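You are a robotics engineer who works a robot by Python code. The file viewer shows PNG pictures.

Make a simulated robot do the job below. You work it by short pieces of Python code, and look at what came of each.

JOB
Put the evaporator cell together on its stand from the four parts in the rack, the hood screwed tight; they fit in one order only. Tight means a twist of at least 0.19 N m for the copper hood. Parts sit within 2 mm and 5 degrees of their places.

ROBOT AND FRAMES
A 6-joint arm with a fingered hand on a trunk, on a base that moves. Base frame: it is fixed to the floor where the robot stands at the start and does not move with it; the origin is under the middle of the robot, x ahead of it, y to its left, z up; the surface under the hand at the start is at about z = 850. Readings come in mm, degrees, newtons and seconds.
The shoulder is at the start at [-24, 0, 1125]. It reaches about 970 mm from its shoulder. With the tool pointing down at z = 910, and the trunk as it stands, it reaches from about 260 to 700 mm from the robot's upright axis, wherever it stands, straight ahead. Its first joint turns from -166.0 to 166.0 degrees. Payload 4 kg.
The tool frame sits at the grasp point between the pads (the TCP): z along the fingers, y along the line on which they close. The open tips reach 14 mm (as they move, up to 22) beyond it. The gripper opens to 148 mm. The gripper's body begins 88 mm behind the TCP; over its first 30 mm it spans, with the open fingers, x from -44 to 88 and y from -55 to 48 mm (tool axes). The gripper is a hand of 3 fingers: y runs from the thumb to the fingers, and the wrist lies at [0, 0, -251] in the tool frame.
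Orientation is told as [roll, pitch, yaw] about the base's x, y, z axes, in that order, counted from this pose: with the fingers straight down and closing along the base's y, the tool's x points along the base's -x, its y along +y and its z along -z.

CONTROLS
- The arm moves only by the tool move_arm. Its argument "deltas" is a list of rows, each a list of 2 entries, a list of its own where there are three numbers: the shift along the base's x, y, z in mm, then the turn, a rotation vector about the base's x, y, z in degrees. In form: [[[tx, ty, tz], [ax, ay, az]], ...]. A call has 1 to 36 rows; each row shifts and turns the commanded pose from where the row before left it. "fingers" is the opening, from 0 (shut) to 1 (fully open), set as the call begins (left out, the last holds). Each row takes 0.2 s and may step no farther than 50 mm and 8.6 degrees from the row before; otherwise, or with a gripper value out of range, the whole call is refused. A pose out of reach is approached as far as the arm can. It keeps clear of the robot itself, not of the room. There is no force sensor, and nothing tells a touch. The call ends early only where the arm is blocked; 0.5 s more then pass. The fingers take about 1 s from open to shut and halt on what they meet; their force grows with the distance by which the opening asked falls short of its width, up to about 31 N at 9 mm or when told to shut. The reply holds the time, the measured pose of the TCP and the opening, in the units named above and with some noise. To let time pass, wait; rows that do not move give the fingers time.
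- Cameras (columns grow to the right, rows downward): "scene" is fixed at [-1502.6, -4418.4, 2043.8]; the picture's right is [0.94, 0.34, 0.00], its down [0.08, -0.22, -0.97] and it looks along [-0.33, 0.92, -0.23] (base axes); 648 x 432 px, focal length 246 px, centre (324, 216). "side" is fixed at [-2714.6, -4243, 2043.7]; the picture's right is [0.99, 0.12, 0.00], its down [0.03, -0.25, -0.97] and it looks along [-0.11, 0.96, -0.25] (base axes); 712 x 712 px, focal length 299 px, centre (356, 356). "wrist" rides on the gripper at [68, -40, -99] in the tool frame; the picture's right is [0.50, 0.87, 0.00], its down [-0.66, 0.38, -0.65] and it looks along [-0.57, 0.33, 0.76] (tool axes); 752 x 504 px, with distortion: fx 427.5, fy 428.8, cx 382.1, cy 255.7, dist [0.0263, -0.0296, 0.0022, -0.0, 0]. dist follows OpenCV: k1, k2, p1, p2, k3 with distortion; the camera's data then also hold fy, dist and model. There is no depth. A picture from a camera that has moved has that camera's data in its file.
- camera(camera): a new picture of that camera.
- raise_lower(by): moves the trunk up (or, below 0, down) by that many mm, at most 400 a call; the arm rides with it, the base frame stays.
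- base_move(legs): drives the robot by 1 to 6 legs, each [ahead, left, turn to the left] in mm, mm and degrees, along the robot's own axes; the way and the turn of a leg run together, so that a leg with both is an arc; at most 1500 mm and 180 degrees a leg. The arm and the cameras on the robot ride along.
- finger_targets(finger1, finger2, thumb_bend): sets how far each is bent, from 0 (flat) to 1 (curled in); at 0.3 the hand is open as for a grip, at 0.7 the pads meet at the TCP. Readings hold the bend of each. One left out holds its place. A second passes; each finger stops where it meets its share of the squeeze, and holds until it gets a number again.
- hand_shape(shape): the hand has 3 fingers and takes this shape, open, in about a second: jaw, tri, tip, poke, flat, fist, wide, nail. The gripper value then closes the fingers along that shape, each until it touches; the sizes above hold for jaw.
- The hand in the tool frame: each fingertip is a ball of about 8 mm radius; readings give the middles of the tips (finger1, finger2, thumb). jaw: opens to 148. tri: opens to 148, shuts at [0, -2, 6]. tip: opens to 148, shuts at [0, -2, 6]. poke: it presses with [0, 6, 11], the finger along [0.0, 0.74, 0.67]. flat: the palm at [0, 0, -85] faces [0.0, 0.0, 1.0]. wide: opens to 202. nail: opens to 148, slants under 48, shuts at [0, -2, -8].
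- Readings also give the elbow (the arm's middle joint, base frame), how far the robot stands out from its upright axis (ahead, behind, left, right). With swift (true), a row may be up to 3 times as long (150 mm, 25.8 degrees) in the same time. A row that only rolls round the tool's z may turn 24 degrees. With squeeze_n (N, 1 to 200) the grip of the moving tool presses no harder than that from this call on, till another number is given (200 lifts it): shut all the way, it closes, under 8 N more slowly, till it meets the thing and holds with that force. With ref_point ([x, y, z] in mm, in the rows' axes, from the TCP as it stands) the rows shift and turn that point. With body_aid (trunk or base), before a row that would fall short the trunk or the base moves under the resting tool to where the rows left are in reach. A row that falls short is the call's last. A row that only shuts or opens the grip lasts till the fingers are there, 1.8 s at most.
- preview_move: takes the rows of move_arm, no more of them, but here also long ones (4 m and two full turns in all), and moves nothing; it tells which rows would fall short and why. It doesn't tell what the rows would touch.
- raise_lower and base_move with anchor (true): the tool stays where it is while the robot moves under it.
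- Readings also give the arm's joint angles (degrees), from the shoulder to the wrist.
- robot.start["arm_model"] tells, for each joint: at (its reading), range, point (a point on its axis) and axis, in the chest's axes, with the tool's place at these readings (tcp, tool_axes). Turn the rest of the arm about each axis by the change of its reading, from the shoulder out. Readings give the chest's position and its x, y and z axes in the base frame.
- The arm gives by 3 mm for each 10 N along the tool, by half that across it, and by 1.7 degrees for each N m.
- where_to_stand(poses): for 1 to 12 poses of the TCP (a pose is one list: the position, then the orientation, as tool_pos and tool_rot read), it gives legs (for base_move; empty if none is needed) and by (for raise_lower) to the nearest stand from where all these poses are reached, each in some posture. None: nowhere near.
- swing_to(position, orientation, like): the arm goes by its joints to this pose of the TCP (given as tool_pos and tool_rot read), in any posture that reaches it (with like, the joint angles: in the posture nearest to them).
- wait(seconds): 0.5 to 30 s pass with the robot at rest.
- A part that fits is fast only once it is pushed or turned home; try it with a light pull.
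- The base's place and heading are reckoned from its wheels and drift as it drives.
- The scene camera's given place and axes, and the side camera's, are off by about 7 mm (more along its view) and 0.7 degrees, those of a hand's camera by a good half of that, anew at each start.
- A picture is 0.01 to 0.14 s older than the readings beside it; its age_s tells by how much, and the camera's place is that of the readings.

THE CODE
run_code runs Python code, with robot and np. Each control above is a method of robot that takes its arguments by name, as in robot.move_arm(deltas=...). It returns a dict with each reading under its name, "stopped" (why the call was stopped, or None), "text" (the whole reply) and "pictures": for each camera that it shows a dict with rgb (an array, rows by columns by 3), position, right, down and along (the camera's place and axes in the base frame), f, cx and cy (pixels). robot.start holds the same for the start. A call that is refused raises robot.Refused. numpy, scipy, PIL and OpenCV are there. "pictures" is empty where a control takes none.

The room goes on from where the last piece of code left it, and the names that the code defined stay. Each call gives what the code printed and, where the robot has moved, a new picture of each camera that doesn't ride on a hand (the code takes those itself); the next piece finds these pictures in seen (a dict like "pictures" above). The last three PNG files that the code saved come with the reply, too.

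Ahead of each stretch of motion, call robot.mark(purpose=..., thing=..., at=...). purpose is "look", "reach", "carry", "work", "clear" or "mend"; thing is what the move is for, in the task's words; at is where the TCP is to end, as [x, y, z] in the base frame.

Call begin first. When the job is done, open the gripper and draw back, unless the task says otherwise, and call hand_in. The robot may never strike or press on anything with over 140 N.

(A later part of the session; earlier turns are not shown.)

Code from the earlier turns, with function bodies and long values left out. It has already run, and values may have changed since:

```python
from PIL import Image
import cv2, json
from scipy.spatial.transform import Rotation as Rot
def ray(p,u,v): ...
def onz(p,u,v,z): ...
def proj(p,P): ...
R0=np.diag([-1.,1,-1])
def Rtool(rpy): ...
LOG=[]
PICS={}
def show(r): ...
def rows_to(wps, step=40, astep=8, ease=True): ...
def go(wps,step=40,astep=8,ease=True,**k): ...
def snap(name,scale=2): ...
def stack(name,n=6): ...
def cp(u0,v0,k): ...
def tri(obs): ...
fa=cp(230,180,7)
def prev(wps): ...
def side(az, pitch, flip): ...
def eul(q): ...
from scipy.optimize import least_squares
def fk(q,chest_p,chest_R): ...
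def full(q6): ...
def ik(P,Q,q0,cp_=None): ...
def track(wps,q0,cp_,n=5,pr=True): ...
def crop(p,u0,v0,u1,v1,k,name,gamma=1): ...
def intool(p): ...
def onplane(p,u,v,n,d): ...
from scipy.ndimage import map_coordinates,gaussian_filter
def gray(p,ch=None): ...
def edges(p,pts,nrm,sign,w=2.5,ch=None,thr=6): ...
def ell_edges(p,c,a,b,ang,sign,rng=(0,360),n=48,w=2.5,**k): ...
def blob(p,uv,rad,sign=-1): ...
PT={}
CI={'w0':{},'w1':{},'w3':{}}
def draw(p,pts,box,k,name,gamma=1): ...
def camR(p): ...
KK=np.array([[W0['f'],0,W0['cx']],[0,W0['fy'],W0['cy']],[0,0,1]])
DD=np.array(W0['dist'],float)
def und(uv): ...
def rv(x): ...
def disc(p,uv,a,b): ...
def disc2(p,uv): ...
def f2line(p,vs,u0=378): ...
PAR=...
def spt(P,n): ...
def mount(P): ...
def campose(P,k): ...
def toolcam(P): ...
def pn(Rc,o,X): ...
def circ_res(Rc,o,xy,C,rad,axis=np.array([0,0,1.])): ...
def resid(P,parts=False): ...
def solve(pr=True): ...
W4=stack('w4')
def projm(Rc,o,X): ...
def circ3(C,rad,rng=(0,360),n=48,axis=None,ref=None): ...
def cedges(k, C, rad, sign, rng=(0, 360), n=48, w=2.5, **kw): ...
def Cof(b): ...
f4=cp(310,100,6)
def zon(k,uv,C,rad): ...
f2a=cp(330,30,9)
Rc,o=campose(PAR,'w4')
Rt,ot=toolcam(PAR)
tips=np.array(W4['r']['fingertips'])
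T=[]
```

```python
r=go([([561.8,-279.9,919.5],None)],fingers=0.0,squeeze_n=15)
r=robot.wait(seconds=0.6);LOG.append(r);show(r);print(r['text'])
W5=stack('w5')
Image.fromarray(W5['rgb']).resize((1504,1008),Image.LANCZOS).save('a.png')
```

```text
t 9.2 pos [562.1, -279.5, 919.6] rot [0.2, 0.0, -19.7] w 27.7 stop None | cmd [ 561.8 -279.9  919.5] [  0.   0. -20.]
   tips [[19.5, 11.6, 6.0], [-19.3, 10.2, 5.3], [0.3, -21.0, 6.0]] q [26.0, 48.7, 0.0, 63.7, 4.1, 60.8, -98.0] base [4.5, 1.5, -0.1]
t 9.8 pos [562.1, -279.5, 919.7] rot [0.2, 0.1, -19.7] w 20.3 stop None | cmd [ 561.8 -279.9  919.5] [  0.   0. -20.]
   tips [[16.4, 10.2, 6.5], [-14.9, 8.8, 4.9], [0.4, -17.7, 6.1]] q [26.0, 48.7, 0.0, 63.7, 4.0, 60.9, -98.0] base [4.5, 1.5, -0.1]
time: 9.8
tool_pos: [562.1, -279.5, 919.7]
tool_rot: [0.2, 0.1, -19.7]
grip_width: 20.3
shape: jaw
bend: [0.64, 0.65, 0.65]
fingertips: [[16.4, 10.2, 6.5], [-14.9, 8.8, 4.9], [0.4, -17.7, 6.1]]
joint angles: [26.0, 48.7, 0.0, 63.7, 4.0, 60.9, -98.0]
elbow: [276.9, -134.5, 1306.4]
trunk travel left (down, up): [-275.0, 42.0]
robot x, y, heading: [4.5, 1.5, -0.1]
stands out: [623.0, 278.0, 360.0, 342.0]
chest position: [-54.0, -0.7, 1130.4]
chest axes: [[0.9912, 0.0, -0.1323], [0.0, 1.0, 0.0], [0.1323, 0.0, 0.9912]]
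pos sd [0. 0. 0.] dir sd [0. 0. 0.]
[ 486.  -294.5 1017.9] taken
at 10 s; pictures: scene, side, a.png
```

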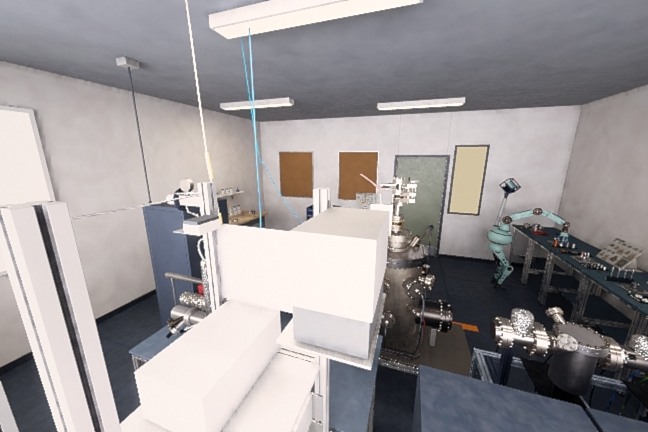

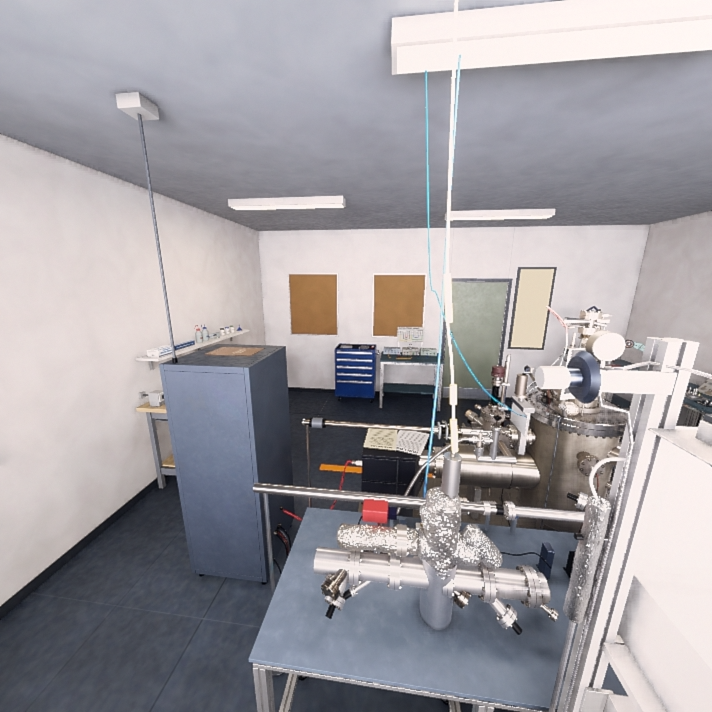

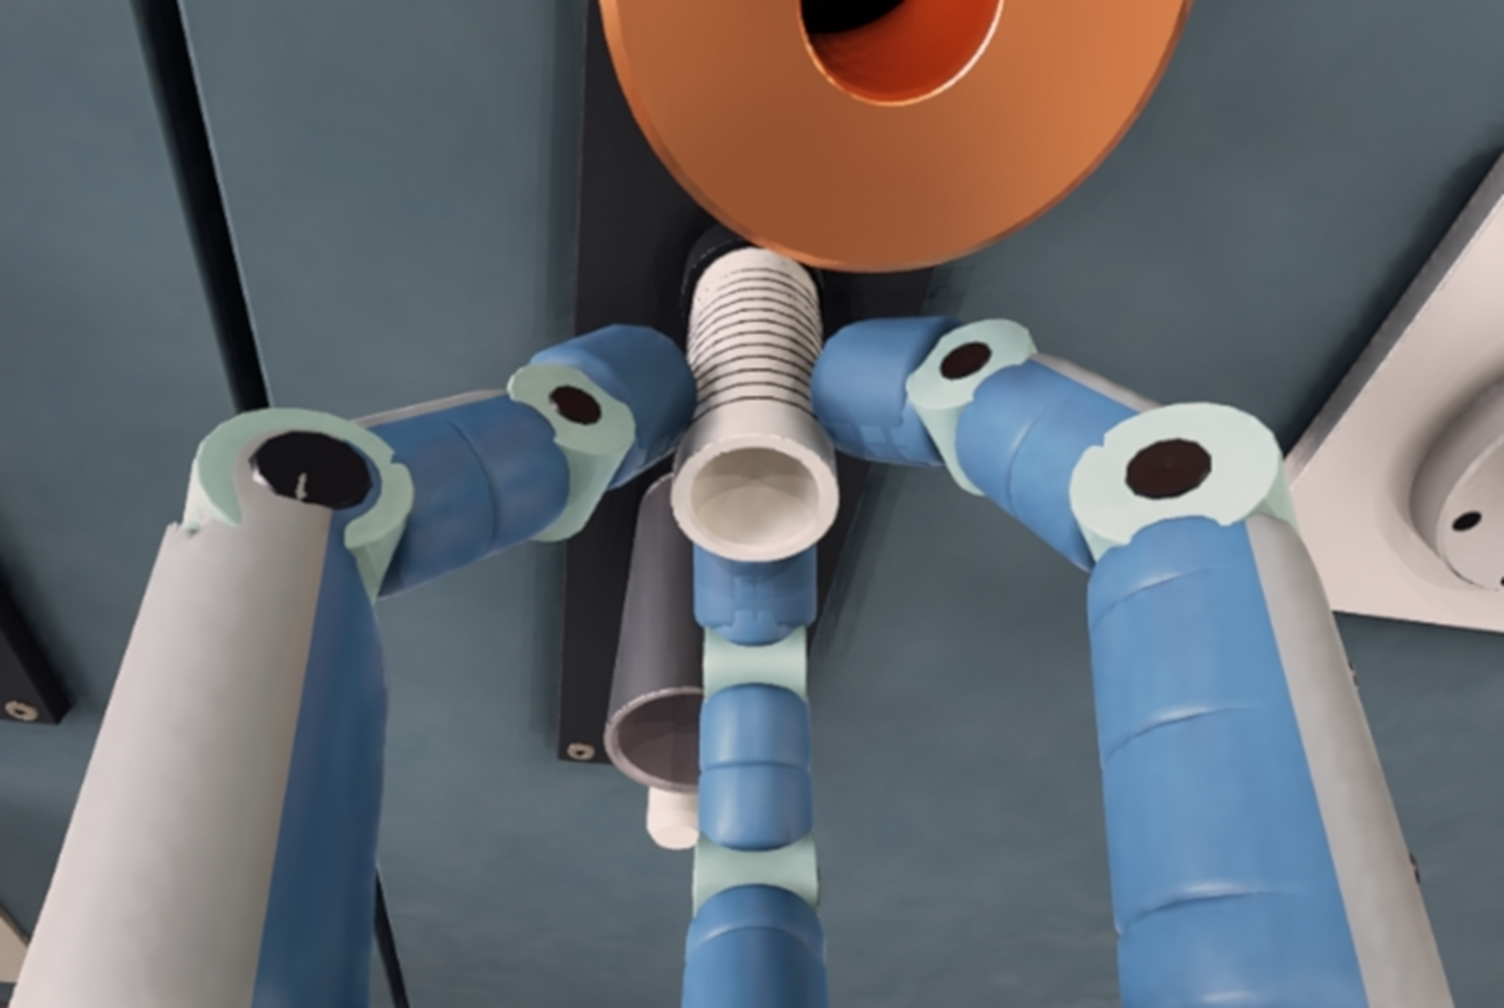

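```python
robot.mark(purpose='carry',thing='heater (white wound tube)',at=[573,-80.5,970])
r=go([([561.8,-279.9,942],None),([563,-258,956],None)],step=11)
W6=stack('w6',10)
Image.fromarray(W6['rgb']).resize((1504,1008),Image.LANCZOS).save('a.png')
crop(W6,280,40,440,200,7,'b',0.5)
```

```text
t 11.4 pos [564.1, -258.6, 956.5] rot [0.1, 0.0, -19.7] w 20.0 stop None | cmd [ 563. -258.  956.] [  0.   0. -20.]
   tips [[14.8, 9.6, 5.9], [-14.0, 7.9, 5.5], [0.8, -17.2, 5.9]] q [24.4, 44.5, 0.0, 65.3, 3.7, 63.3, -96.1] base [4.5, 1.5, -0.1]
pos sd [0. 0. 0.] dir sd [0. 0. 0.]
[ 486.  -273.5 1056.1] taken
at 11 s; pictures: scene, side, a.png, b.png
```

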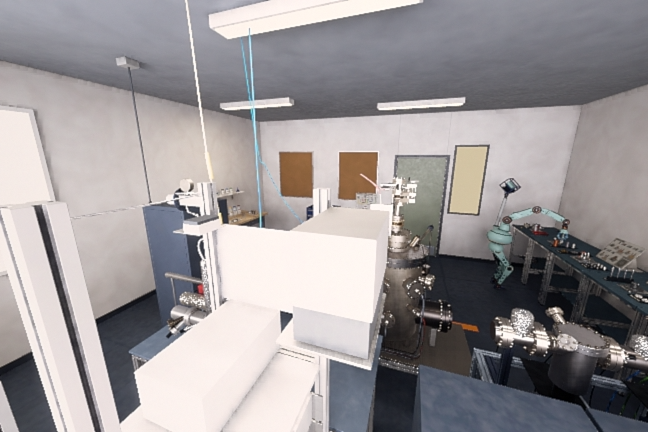

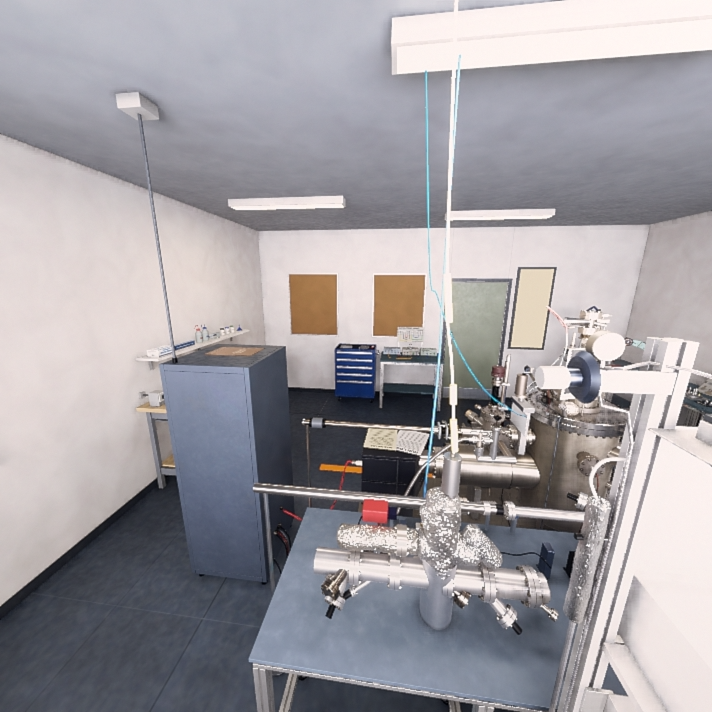

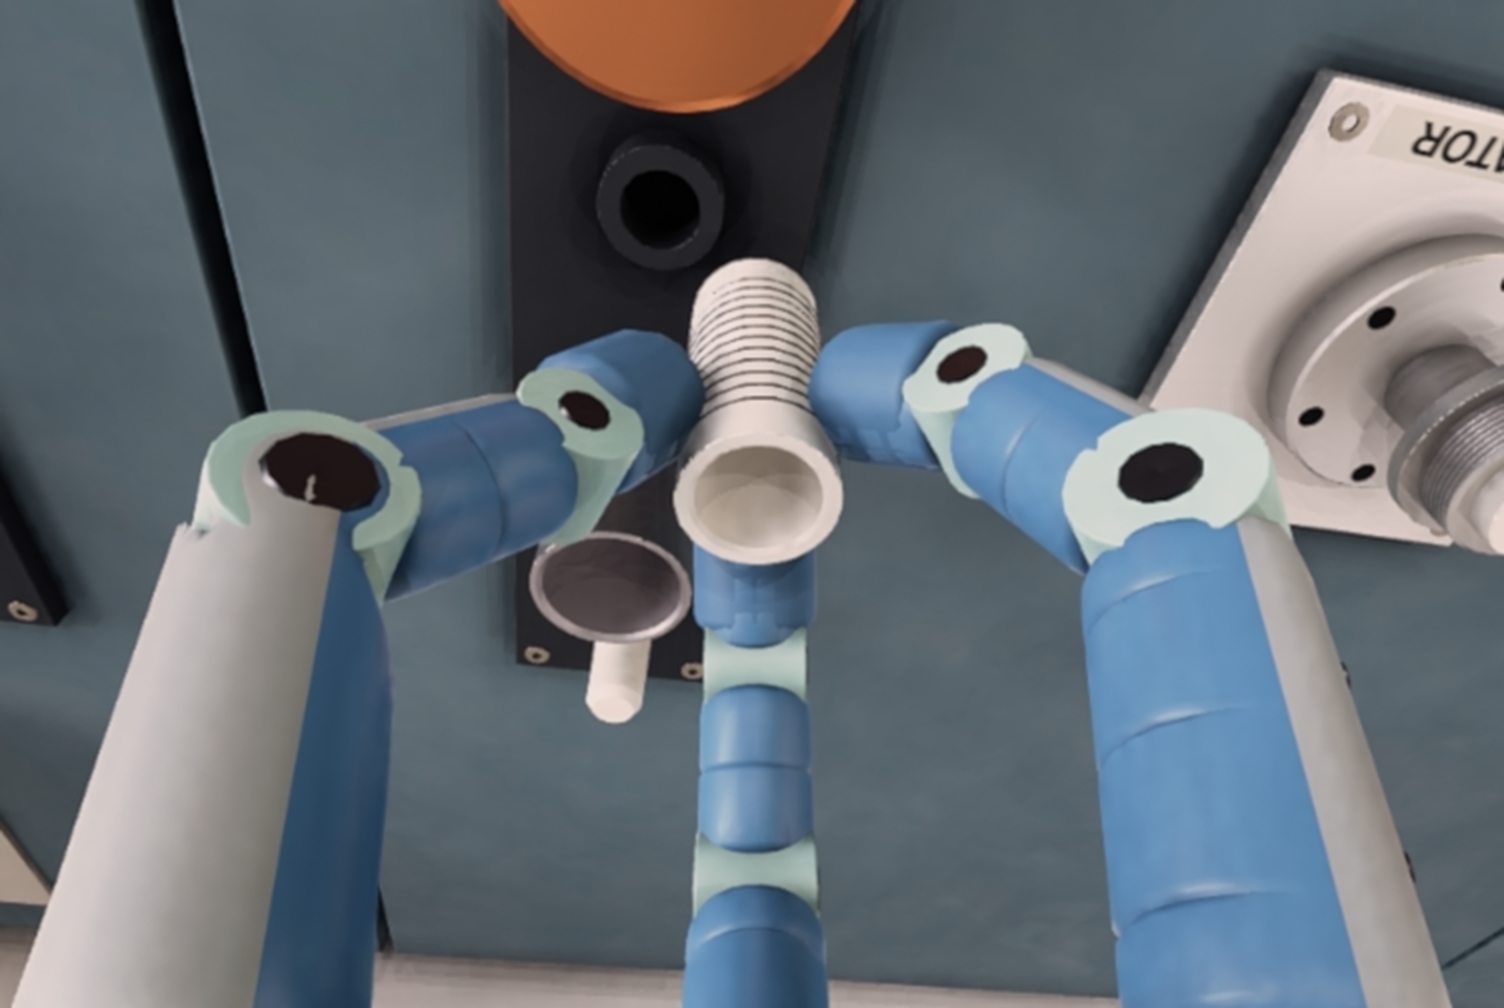

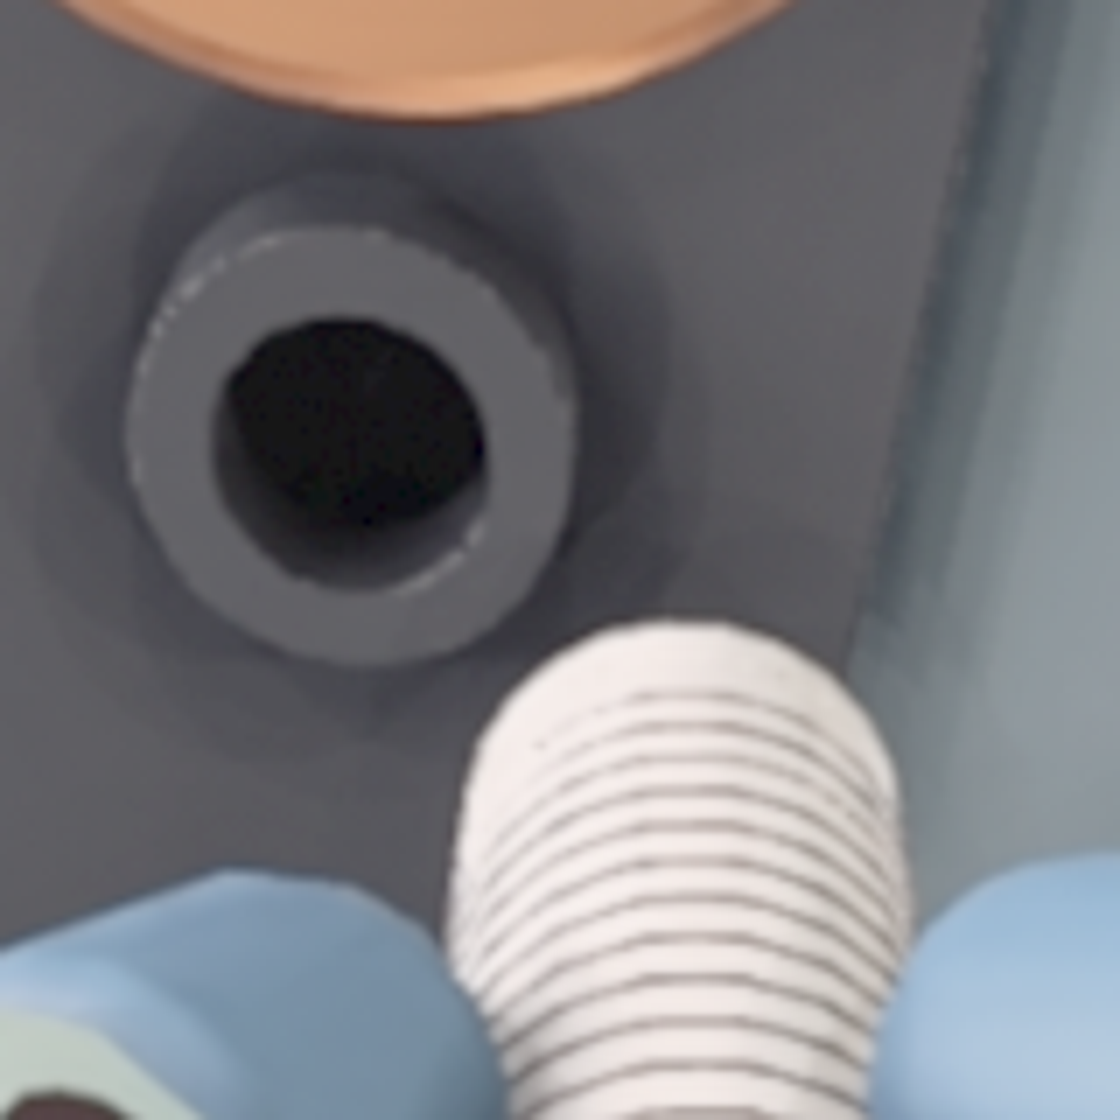

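```python
def cedges2(p,Rc,o,C,rad,axis,sign,rng,n=48,w=2.5,**kw):
    # general circle; 0 deg = side away from the camera
    ref=np.array(C)-o;A=projm(Rc,o,circ3(C,rad,rng,n,axis,ref));B=projm(Rc,o,circ3(C,rad,(rng[0]+.5,rng[1]+.5),n,axis,ref));O=projm(Rc,o,circ3(C,rad+.1,rng,n,axis,ref))-A
    t=B-A;nr=np.c_[t[:,1],-t[:,0]];nr/=np.linalg.norm(nr,axis=1)[:,None];nr*=np.sign((nr*O).sum(1))[:,None]
    return edges(p,A,nr,sign,w,**kw)
def axv(a,b): v=np.array([np.tan(np.radians(a)),np.tan(np.radians(b)),1]);return v/np.linalg.norm(v)
def fit_held(p,specs,x0,its=(6,3,2),pri=None,pr=True,dr=None):
    # specs: (offset along axis from the top, radius, sign, range, kw); x = top centre (tool frame) and two tilts
    Rt,ot=toolcam(PAR);x=np.array(x0,float)
    for w in its:
        ax=axv(*x[3:5]);E=[cedges2(p,Rt,ot,x[:3]+ax*s[0],s[1],ax,s[2],s[3],w=w,**(s[4] if len(s)>4 else {})) for s in specs]
        def f(x):
            ax=axv(*x[3:5]);r_=[circ_res(Rt,ot,und(e),x[:3]+ax*s[0],s[1],ax)/.25/np.sqrt(len(e)/5) for e,s in zip(E,specs) if len(e)]
            return np.concatenate(r_+[(x-x0)/(np.array(pri) if pri is not None else 30)])
        s_=least_squares(f,x,loss='soft_l1',f_scale=.5);x=s_.x
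    if pr: print('top',x[:3].round(2),'tilt',x[3:].round(2),'sd',np.sqrt(np.diag(np.linalg.inv(s_.jac.T@s_.jac))).round(2),'rms px',[round(float(np.sqrt(np.mean(circ_res(Rt,ot,und(e),x[:3]+axv(*x[3:5])*s[0],s[1],axv(*x[3:5]))**2))),2) for e,s in zip(E,specs) if len(e)])
    if dr: draw(p,E,dr[0],dr[1],dr[2])
    return x
# foot height from the untouched heater in w4
Rc,o=campose(PAR,'w4');up=np.array([0,0,1.])
e=cedges2(W4,Rc,o,[PAR['heat_x'],PAR['heat_y'],866],12.26,up,-1,(120,240))
e=e[e[:,0]<378]
s=least_squares(lambda z:circ_res(Rc,o,und(e),np.array([PAR['heat_x'],PAR['heat_y'],z[0]]),12.26),[866]);LH=PAR['heat_z']-s.x[0];print('heater length',LH,np.std(s.fun))
HS=[(0,12.26,-1,(-85,85)),(0,9.44,1,(110,250)),(LH,12.26,-1,(110,250))]
x5=fit_held(W5,HS[:2]+[(LH,12.26,-1,(110,180))],[0,0,-4,0,0],dr=((320,110,440,300),6,'a'))
x6=fit_held(W6,HS,[0,0,-4,-1,1],dr=((320,110,440,300),6,'b'))
print('foot',x6[:3]+axv(*x6[3:])*LH)
# facets of the rim
for k,x in(('w5',x5),('w6',x6)):
    Rt,ot=toolcam(PAR);ax=axv(*x[3:]);e=cedges2(PICS[k],Rt,ot,x[:3],12.26,ax,-1,(-88,88),n=300,w=2)
    d=np.c_[und(e),np.ones(len(e))]@Rt.T;X=ot+d*(((x[:3]-ot)@ax)/(d@ax))[:,None]-x[:3];Xb=X@Rtool(PICS[k]['r']['tool_rot']).T
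    th=np.arctan2(Xb[:,1],Xb[:,0]);rr=np.linalg.norm(X,axis=1);rr-=np.polyval(np.polyfit(th,rr,4),th)
    print([(N,round(abs(np.mean(rr*np.exp(1j*N*th)))*2,3),round(np.degrees(np.angle(np.mean(rr*np.exp(1j*N*th))))/N,1)) for N in(12,16,20,24,28,32,36,40,48)])
```

```text
heater length 57.43039109512267 0.08220760329778254
top [-0.02  0.45 -4.73] tilt [ 0.37 -0.14] sd [0.15 0.1  0.22 0.13 0.11] rms px [0.28, 0.22, 0.11]
top [ 0.4   0.81 -5.05] tilt [-2.07  0.33] sd [0.15 0.09 0.21 0.1  0.1 ] rms px [0.2, 0.23, 0.16]
foot [-1.67302099  1.13346239 52.3450862 ]
[(12, np.float64(0.011), np.float64(-6.3)), (16, np.float64(0.001), np.float64(-4.9)), (20, np.float64(0.01), np.float64(-7.5)), (24, np.float64(0.011), np.float64(5.6)), (28, np.float64(0.011), np.float64(-0.5)), (32, np.float64(0.005), np.float64(1.9)), (36, np.float64(0.006), np.float64(3.4)), (40, np.float64(0.006), np.float64(-3.6)), (48, np.float64(0.002), np.float64(-1.5))]
[(12, np.float64(0.006), np.float64(8.7)), (16, np.float64(0.023), np.float64(7.3)), (20, np.float64(0.012), np.float64(-5.7)), (24, np.float64(0.012), np.float64(2.5)), (28, np.float64(0.002), np.float64(-0.7)), (32, np.float64(0.01), np.float64(3.8)), (36, np.float64(0.005), np.float64(1.3)), (40, np.float64(0.003), np.float64(3.5)), (48, np.float64(0.002), np.float64(-1.5))]
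at 11 s; pictures: a.png, b.png
```

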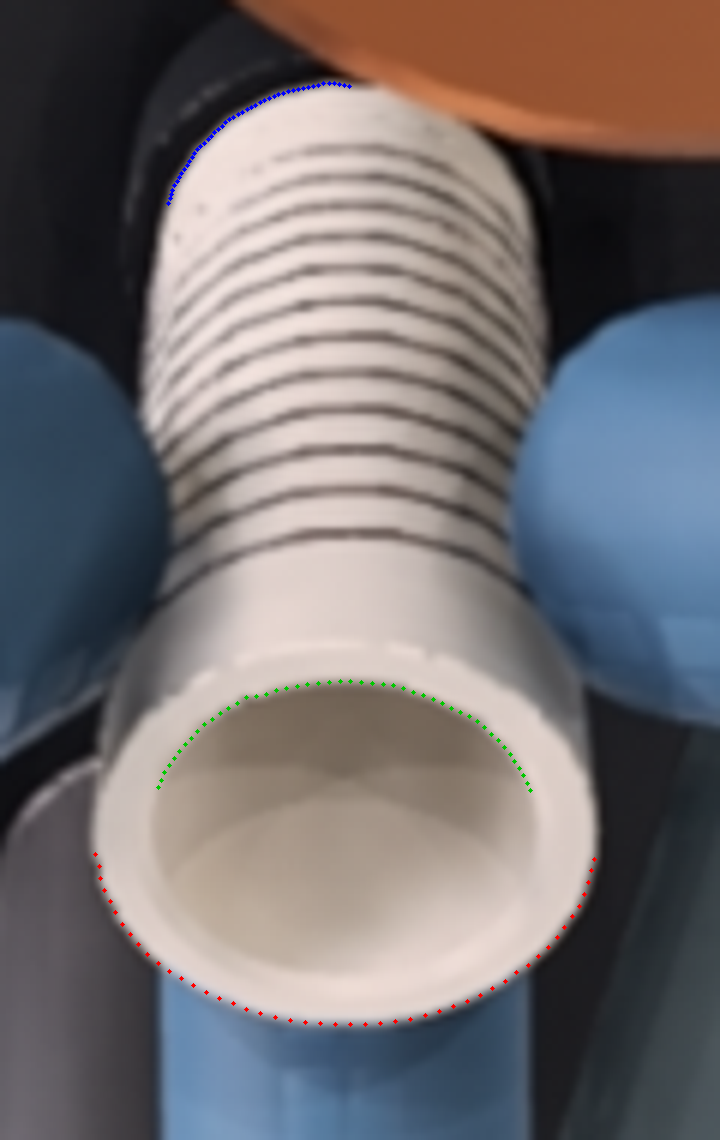

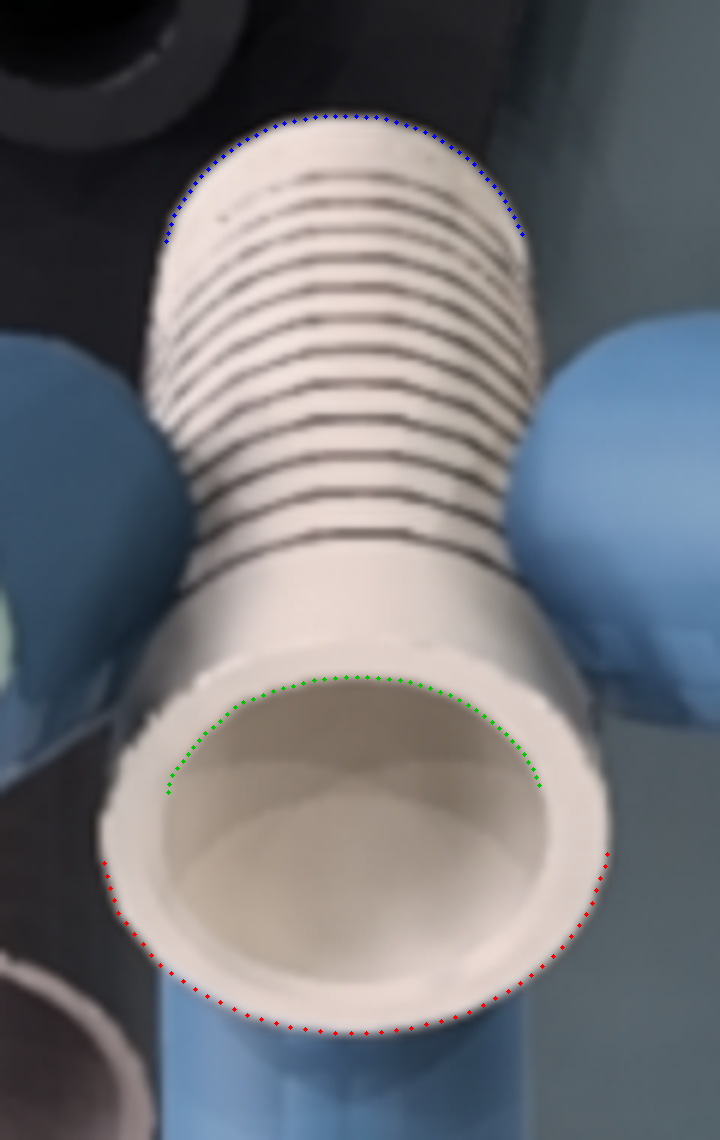

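```python
def pose_for(foot_t,ax_t,F,yaw):
    T=Rtool([0,0,yaw]);a=T@ax_t;v=np.cross(a,[0,0,-1.]);s=np.linalg.norm(v)
    C=Rot.from_rotvec(v/max(s,1e-9)*np.arctan2(s,-a[2]));T=C.as_matrix()@T
    return np.array(F)-T@foot_t,eul(Rot.from_matrix(T@R0.T))
ax=axv(*x6[3:]);ft=x6[:3]+ax*LH
P_,e_=pose_for(ft,ax,[573.1,-80.5,940],-20);print(P_,e_)
robot.mark(purpose='carry',thing='heater (white wound tube)',at=[573,-80.5,969])
r=go([([568,-170,996],e_),([P_[0],-100,996],None),(P_,None)],step=35)
W7=stack('w7',8)
Image.fromarray(W7['rgb']).resize((1504,1008),Image.LANCZOS).save('a.png')
crop(W7,300,20,460,200,7,'b')
```

```text
[573.01807447 -81.35842587 992.37698138] [ -0.32705029   2.06748185 -20.00590136]
t 13.2 pos [574.8, -82.3, 991.9] rot [-0.4, 1.7, -19.9] w 19.8 stop None | cmd [573.  -81.4 992.4] [ -0.3   2.1 -20. ]
   tips [[16.0, 8.9, 5.9], [-14.0, 7.9, 5.5], [0.8, -17.2, 5.9]] q [8.1, 36.6, 0.0, 73.3, 1.2, 64.5, -78.7] base [4.5, 1.5, -0.1]
pos sd [0. 0. 0.] dir sd [0. 0. 0.]
[ 500.6  -96.5 1092.6] taken
at 13 s; pictures: scene, side, a.png, b.png
```

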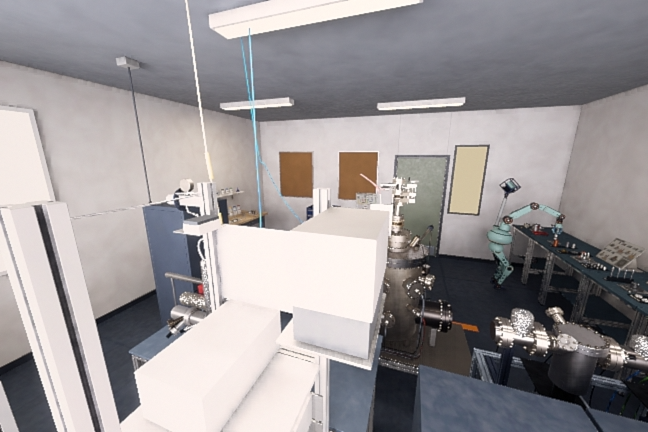

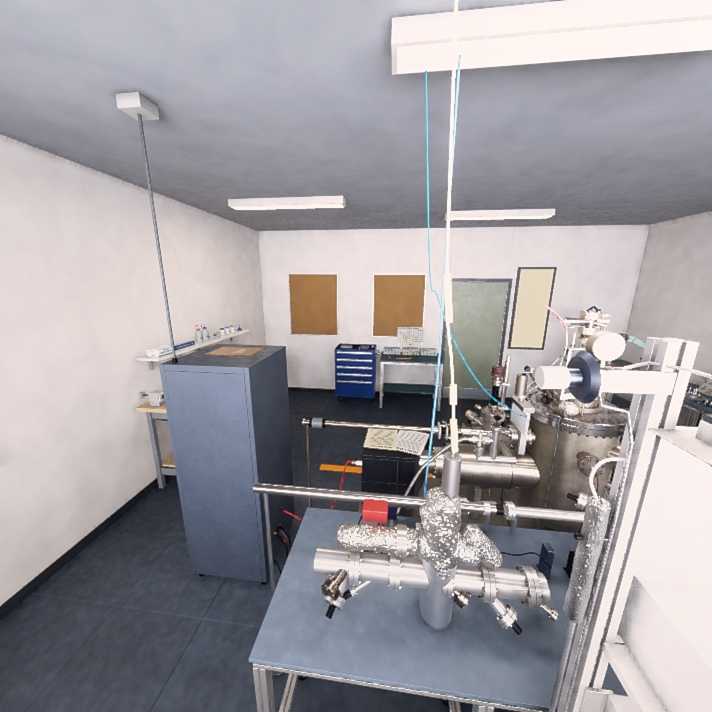

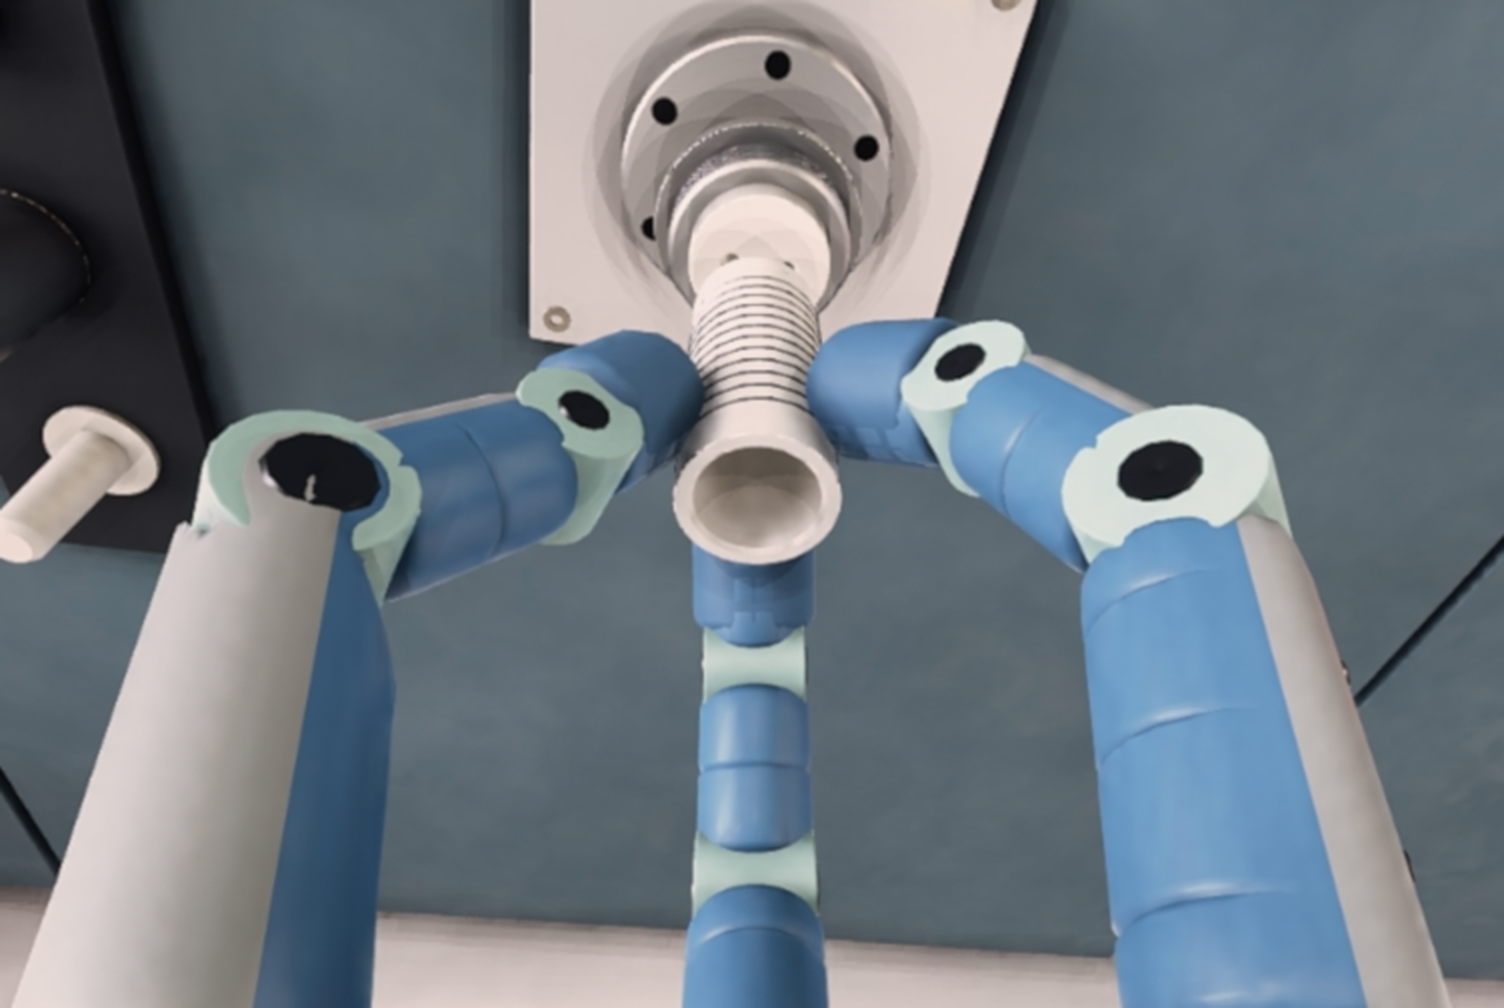

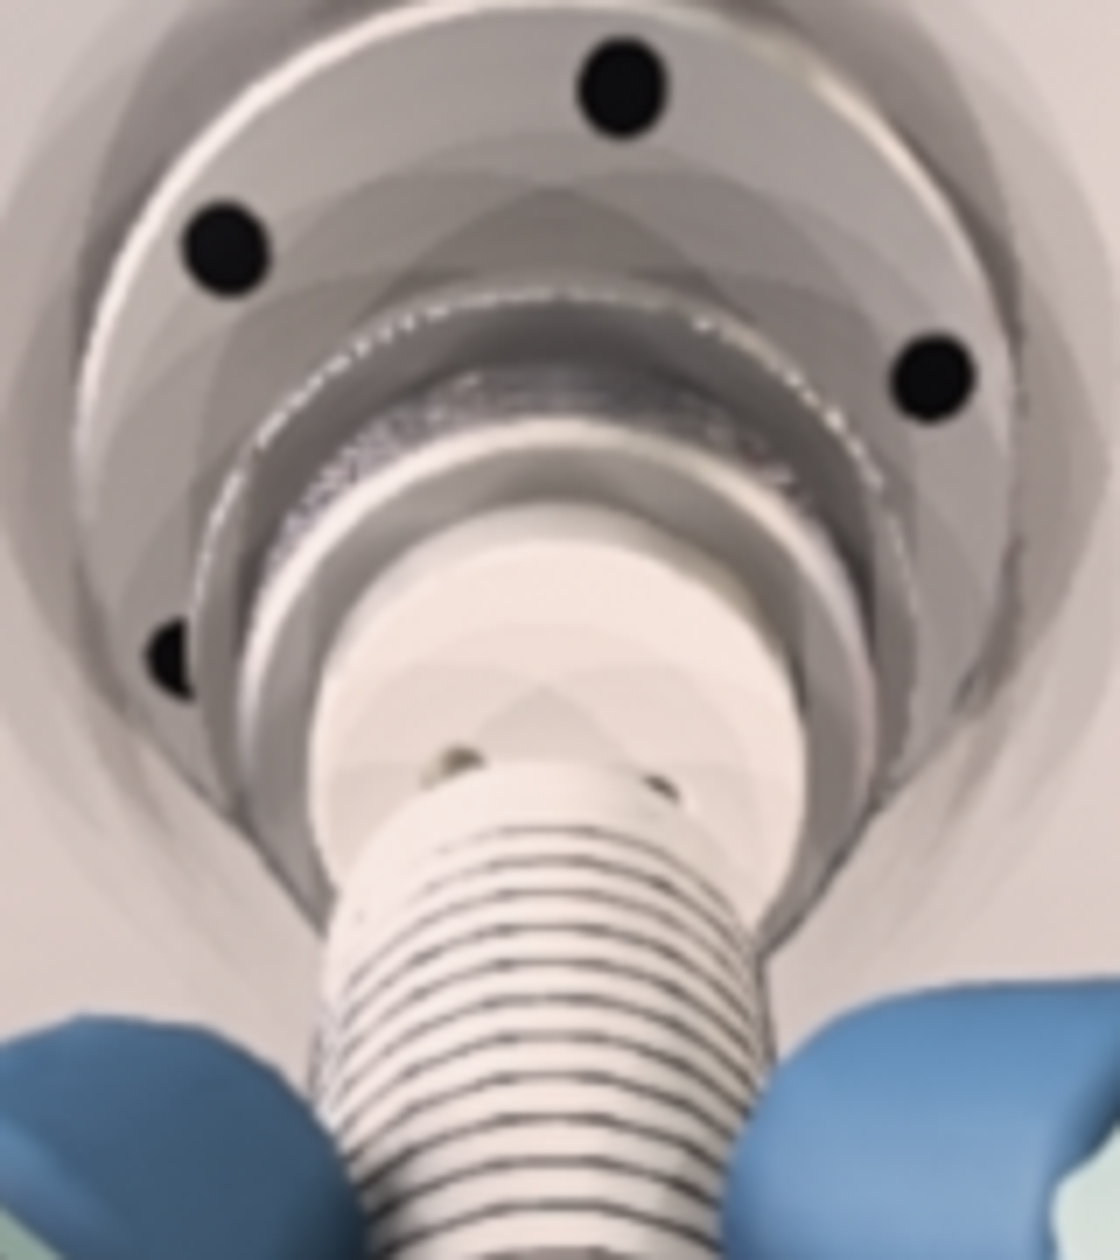

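```python
def addview(k,names,show_=True,solve_=True):
    # holes by centroid, screws by the ring's centroid, seeded from the model
    PT.setdefault(k,{});CI.setdefault(k,{});p=PICS[k];Rc,o=campose(PAR,k)
    for n in names:
        X=spt(PAR,n);uv=projm(Rc,o,X)[0];dist=(X-o)@Rc[:,2]
        if n[0]=='h':
            b=uv
            for rad in(4.6,3.9): b=blob(p,b,rad*428/dist*max(1,np.linalg.norm(X-o)/dist*.9))
        else:
            b=None
            for w in(4,2):
                C=X if b is None else C2
                e=cedges2(p,Rc,o,C,4.0 if n[0]=='s' else 3.9,up,1 if n[0]=='s' else -1,(0,352),w=w,thr=3)
                s=least_squares(lambda x:circ_res(Rc,o,und(e),np.r_[x[:2],X[2]],x[2]),[C[0],C[1],4],loss='soft_l1',f_scale=.3);C2=np.r_[s.x[:2],X[2]];b=projm(Rc,o,C2)[0]
        PT[k][n]=b
        if show_:print(k,n,uv.round(1),b.round(1))
addview('w7',['h180','h240','h120','s4'])
addview('w6',['h240','h300','s1','r3','r4'])
solve()
def held_world(k,x,L):
    Rc,o=campose(PAR,k);Rt,ot=toolcam(PAR);T=Rc@Rt.T;tp=o-T@ot;ax=axv(*x[3:5])
    top=tp+T@x[:3];foot=top+T@ax*L
    print('TCP',tp.round(2),eul(Rot.from_matrix(T@R0.T)).round(2),'top',top.round(2),'foot',foot.round(2),'stand',round(PAR['sx'],2),round(PAR['sy'],2),round(PAR['pz'],2))
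    return tp,T,top,foot
x6=fit_held(W6,HS,x6)
# the wire rings as marks on the heater
Rt,ot=toolcam(PAR)
def ring_pts(p,x,offs,rad=12.2,rng=(125,235)):
    Rt,ot=toolcam(PAR);g=gray(p);ax=axv(*x[3:5]);out=[]
    for d in offs:
        C=x[:3]+ax*d;A=projm(Rt,ot,circ3(C,rad,rng,30,ax,C-ot));s=np.arange(-2,2.01,.05);E=[]
        for u,v in A:
            pr=map_coordinates(g,[v+s,u+0*s],order=3,prefilter=False);i=np.argmin(pr)
            if 0<i<len(s)-1:E.append((u,v+s[i]))
        out.append(np.array(E))
    return out
ax=axv(*x6[3:]);ds=np.arange(3,57,.1);g=gray(W6)
pr=[map_coordinates(g,projm(Rt,ot,circ3(x6[:3]+ax*d,12.2,(160,200),15,ax,x6[:3]-ot))[:,::-1].T,order=3).mean() for d in ds]
from scipy.signal import find_peaks
RO=ds[find_peaks(-np.array(pr),prominence=10)[0]];print(RO)
```

```text
w7 h180 [387.7  29.8] [388.4  32.1]
w7 h240 [331.  53.] [331.9  55.3]
w7 h120 [432.2  71.3] [432.6  73.7]
w7 s4 [277.5 157.4] [278.1 159.3]
w6 h240 [687.2 156.9] [690.3 158.5]
w6 h300 [652.5 206.3] [655.2 207.8]
w6 s1 [670.3  59.4] [673.9  60.6]
w6 r3 [345.5 334.5] [346.1 335. ]
w6 r4 [267.7 326.4] [267.9 327. ]
mrx=-0.01(0.09) mry=0.08(0.10) mrz=0.39(0.09) mtx=2.38(0.37) mty=0.40(1.99) mtz=0.68(2.13) sx=574.32(1.63) sy=-79.94(0.62) syaw=-0.16(0.12) sa=52.03(0.10) sz=855.36(2.57) hr=29.32(0.08) hz=867.99(2.57) pa=6.02(0.13) pz=916.52(2.56) pyaw=-0.46(1.36) rx=593.77(1.67) ry=-280.28(0.57) ryaw=-0.19(0.12) ra=142.39(0.60) rb=28.07(0.16) rz=856.06(2.81) heat_x=563.74(1.47) heat_y=-279.99(0.54) heat_z=924.13(2.59) heat_o=12.24(0.08) heat_i=9.43(0.07) sh_x=629.10(1.64) sh_y=-280.11(0.52) sh_z=920.68(2.66) sh_o=17.79(0.11) sh_i=15.51(0.10) hood_x=497.45(1.42) hood_y=-279.02(0.60) hood_z=939.08(2.57) hood_o=23.91(0.12) hood_i=7.72(0.08) dr=71.09(6.58) dz=-27.78(14.86) dh=16.72(10.80)
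w0 [ 0.07 -0.01  0.25 -0.03 -0.01  0.04]
w1 [ 0.2   0.08  0.33  0.05 -0.02 -0.12]
w3 [-0.13  0.36 -0.32  0.11  0.01 -0.03]
w4 [-0.03 -0.07  0.36 -0.03 -0.    0.02]
w7 [-0.33 -0.04 -0.06 -0.    0.06  0.  ]
w6 [ 0.22 -0.31 -0.64 -0.09 -0.02  0.05]
{'w0pt': 0.45, 'w0prior': 0.34, 'w1pt': 0.37, 'w1heat_o': 0.18, 'w1heat_i': 0.26, 'w1sh_o': 0.17, 'w1sh_i': 0.42, 'w1hood_o': 0.34, 'w1hood_i': 0.25, 'w1prior': 0.79, 'w3pt': 0.29, 'w3heat_o': 0.17, 'w3heat_i': 0.25, 'w3sh_o': 0.55, 'w3sh_i': 0.61, 'w3hood_o': 0.2, 'w3prior': 0.75, 'w4pt': 0.36, 'w4heat_o': 0.29, 'w4heat_i': 0.31, 'w4prior': 0.38, 'w7pt': 0.38, 'w7prior': 0.43, 'w6pt': 0.3, 'w6prior': 0.85, 'f2': 0.3, 'fd': 0.04, 'mp': 0.61}
top [-0.28  1.23 -4.86] tilt [-2.13  0.36] sd [0.15 0.09 0.21 0.1  0.1 ] rms px [0.2, 0.23, 0.16]
[ 8.  11.8 15.4 19.1 22.9 26.6 30.2 33.9 37.7 41.3 45.1 48.8]
at 13 s; pictures: none, as the robot has not moved
```

```python
def cal_rings():
    global RO,RR
    Rt,ot=toolcam(PAR);x=fit_held(W6,HS,x6,pr=False);ax=axv(*x[3:]);E=ring_pts(W6,x,RO)
    s=least_squares(lambda y:np.concatenate([circ_res(Rt,ot,und(e),x[:3]+ax*d,y[-1],ax) for e,d in zip(E,y[:-1])]),np.r_[RO,12.2],loss='soft_l1',f_scale=.2)
    RO,RR=s.x[:-1],s.x[-1];print(RO.round(2),RR,np.std(s.fun))
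cal_rings()
def fit_heater(p,x0):
    Rt,ot=toolcam(PAR);x=fit_held(p,HS[:2],x0,its=(5,2),pri=[9,9,9,.3,.3],pr=False)
    for it in range(3):
        ax=axv(*x[3:]);E=[cedges2(p,Rt,ot,x[:3],s[1],ax,s[2],s[3],w=2) for s in HS[:2]];G=ring_pts(p,x,RO[:11],RR)
        def f(x):
            ax=axv(*x[3:])
            return np.concatenate([circ_res(Rt,ot,und(e),x[:3],s[1],ax)/.25/np.sqrt(len(e)/5) for e,s in zip(E,HS)]+[circ_res(Rt,ot,und(e),x[:3]+ax*d,RR,ax)/.25/np.sqrt(len(e)/2) for e,d in zip(G,RO) if len(e)>3])
        s=least_squares(f,x,loss='soft_l1',f_scale=.3);x=s.x
    print('in hand',x.round(2),'rms',np.std(s.fun).round(3));return x
fit_heater(W6,x6)
x7=fit_heater(W7,x6)
_=held_world('w7',x7,LH)
Rc,o=campose(PAR,'w7')
draw(W7,[projm(Rc,o,[spt(PAR,'p1'),spt(PAR,'p2')]),projm(Rc,o,circ3([PAR['sx'],PAR['sy'],PAR['pz']],15,n=40))],(330,80,430,170),12,'a')
```

```text
[ 7.56 11.23 14.83 18.54 22.21 25.92 29.55 33.24 36.92 40.6  44.32 48.06] 12.516800164060378 0.4653469453523684
in hand [-0.25  1.28 -4.87 -1.94  0.74] rms 0.338
in hand [-0.5   1.23 -4.73 -1.36  0.57] rms 0.354
TCP [574.66 -81.72 991.19] [ -0.36   1.81 -20.  ] top [575.7  -80.75 995.9 ] foot [575.35 -80.4  938.47] stand 574.32 -79.94 916.52
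at 13 s; pictures: a.png
```

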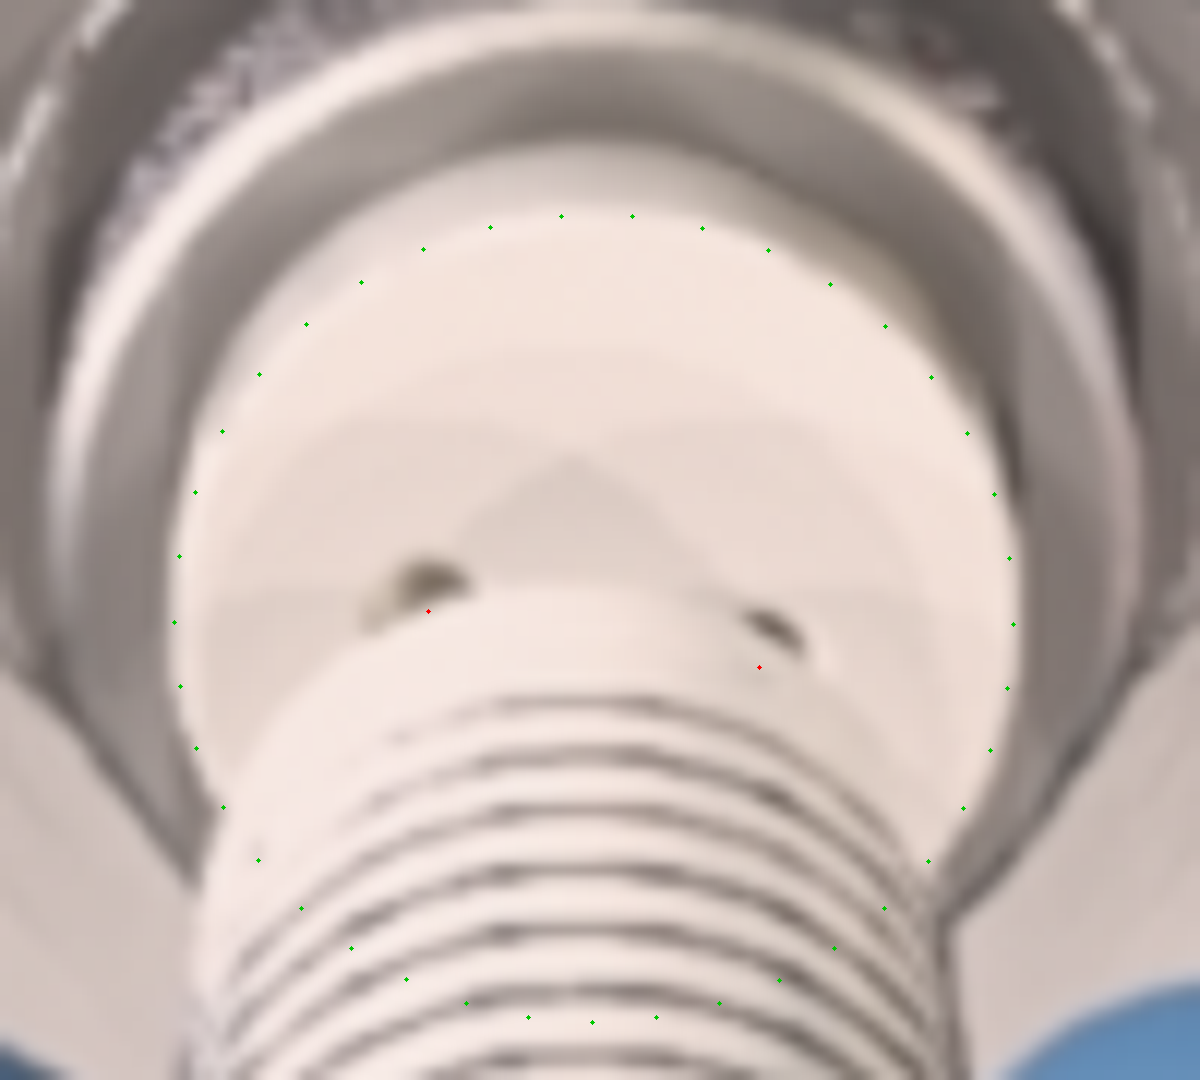

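```python
def unwrap(p,Rc,o,top,ax,rad,ref,az=(95,265),L=59,k=6):
    e1=ref-ax*(ref@ax);e1/=np.linalg.norm(e1);e2=np.cross(ax,e1)
    th=np.radians(np.arange(az[0],az[1],1/3));d=np.arange(-1,L,1/14)
    X=top+d[:,None,None]*ax+rad*(np.cos(th)[None,:,None]*e1+np.sin(th)[None,:,None]*e2)
    uv=projm(Rc,o,X.reshape(-1,3)).reshape(len(d),len(th),2).astype(np.float32)
    return cv2.remap(p['rgb'],uv[...,0],uv[...,1],cv2.INTER_CUBIC)
ims=[]
for k in('w4','w3','w1'):
    Rc,o=campose(PAR,k);C=Cof('heat');ims.append(unwrap(PICS[k],Rc,o,C,-up,12.25,C-o));print(k,np.degrees(np.arctan2(*(o-C)[1::-1])))
Image.fromarray(np.hstack(ims)).save('a.png')
Rt,ot=toolcam(PAR);ims=[]
x6=fit_held(W6,HS,x6)
for p_,x in((W6,x6),(W7,np.r_[x7[:3],x6[3:]])): ims.append(unwrap(p_,Rt,ot,x[:3],axv(*x[3:]),12.25,x[:3]-ot))
Image.fromarray(np.hstack(ims)).save('b.png')
```

```text
w4 -170.0532068690215
w3 -163.70468282054387
w1 -158.76201216981852
top [-0.28  1.23 -4.86] tilt [-2.13  0.36] sd [0.15 0.09 0.21 0.1  0.1 ] rms px [0.2, 0.23, 0.16]
at 13 s; pictures: a.png, b.png
```

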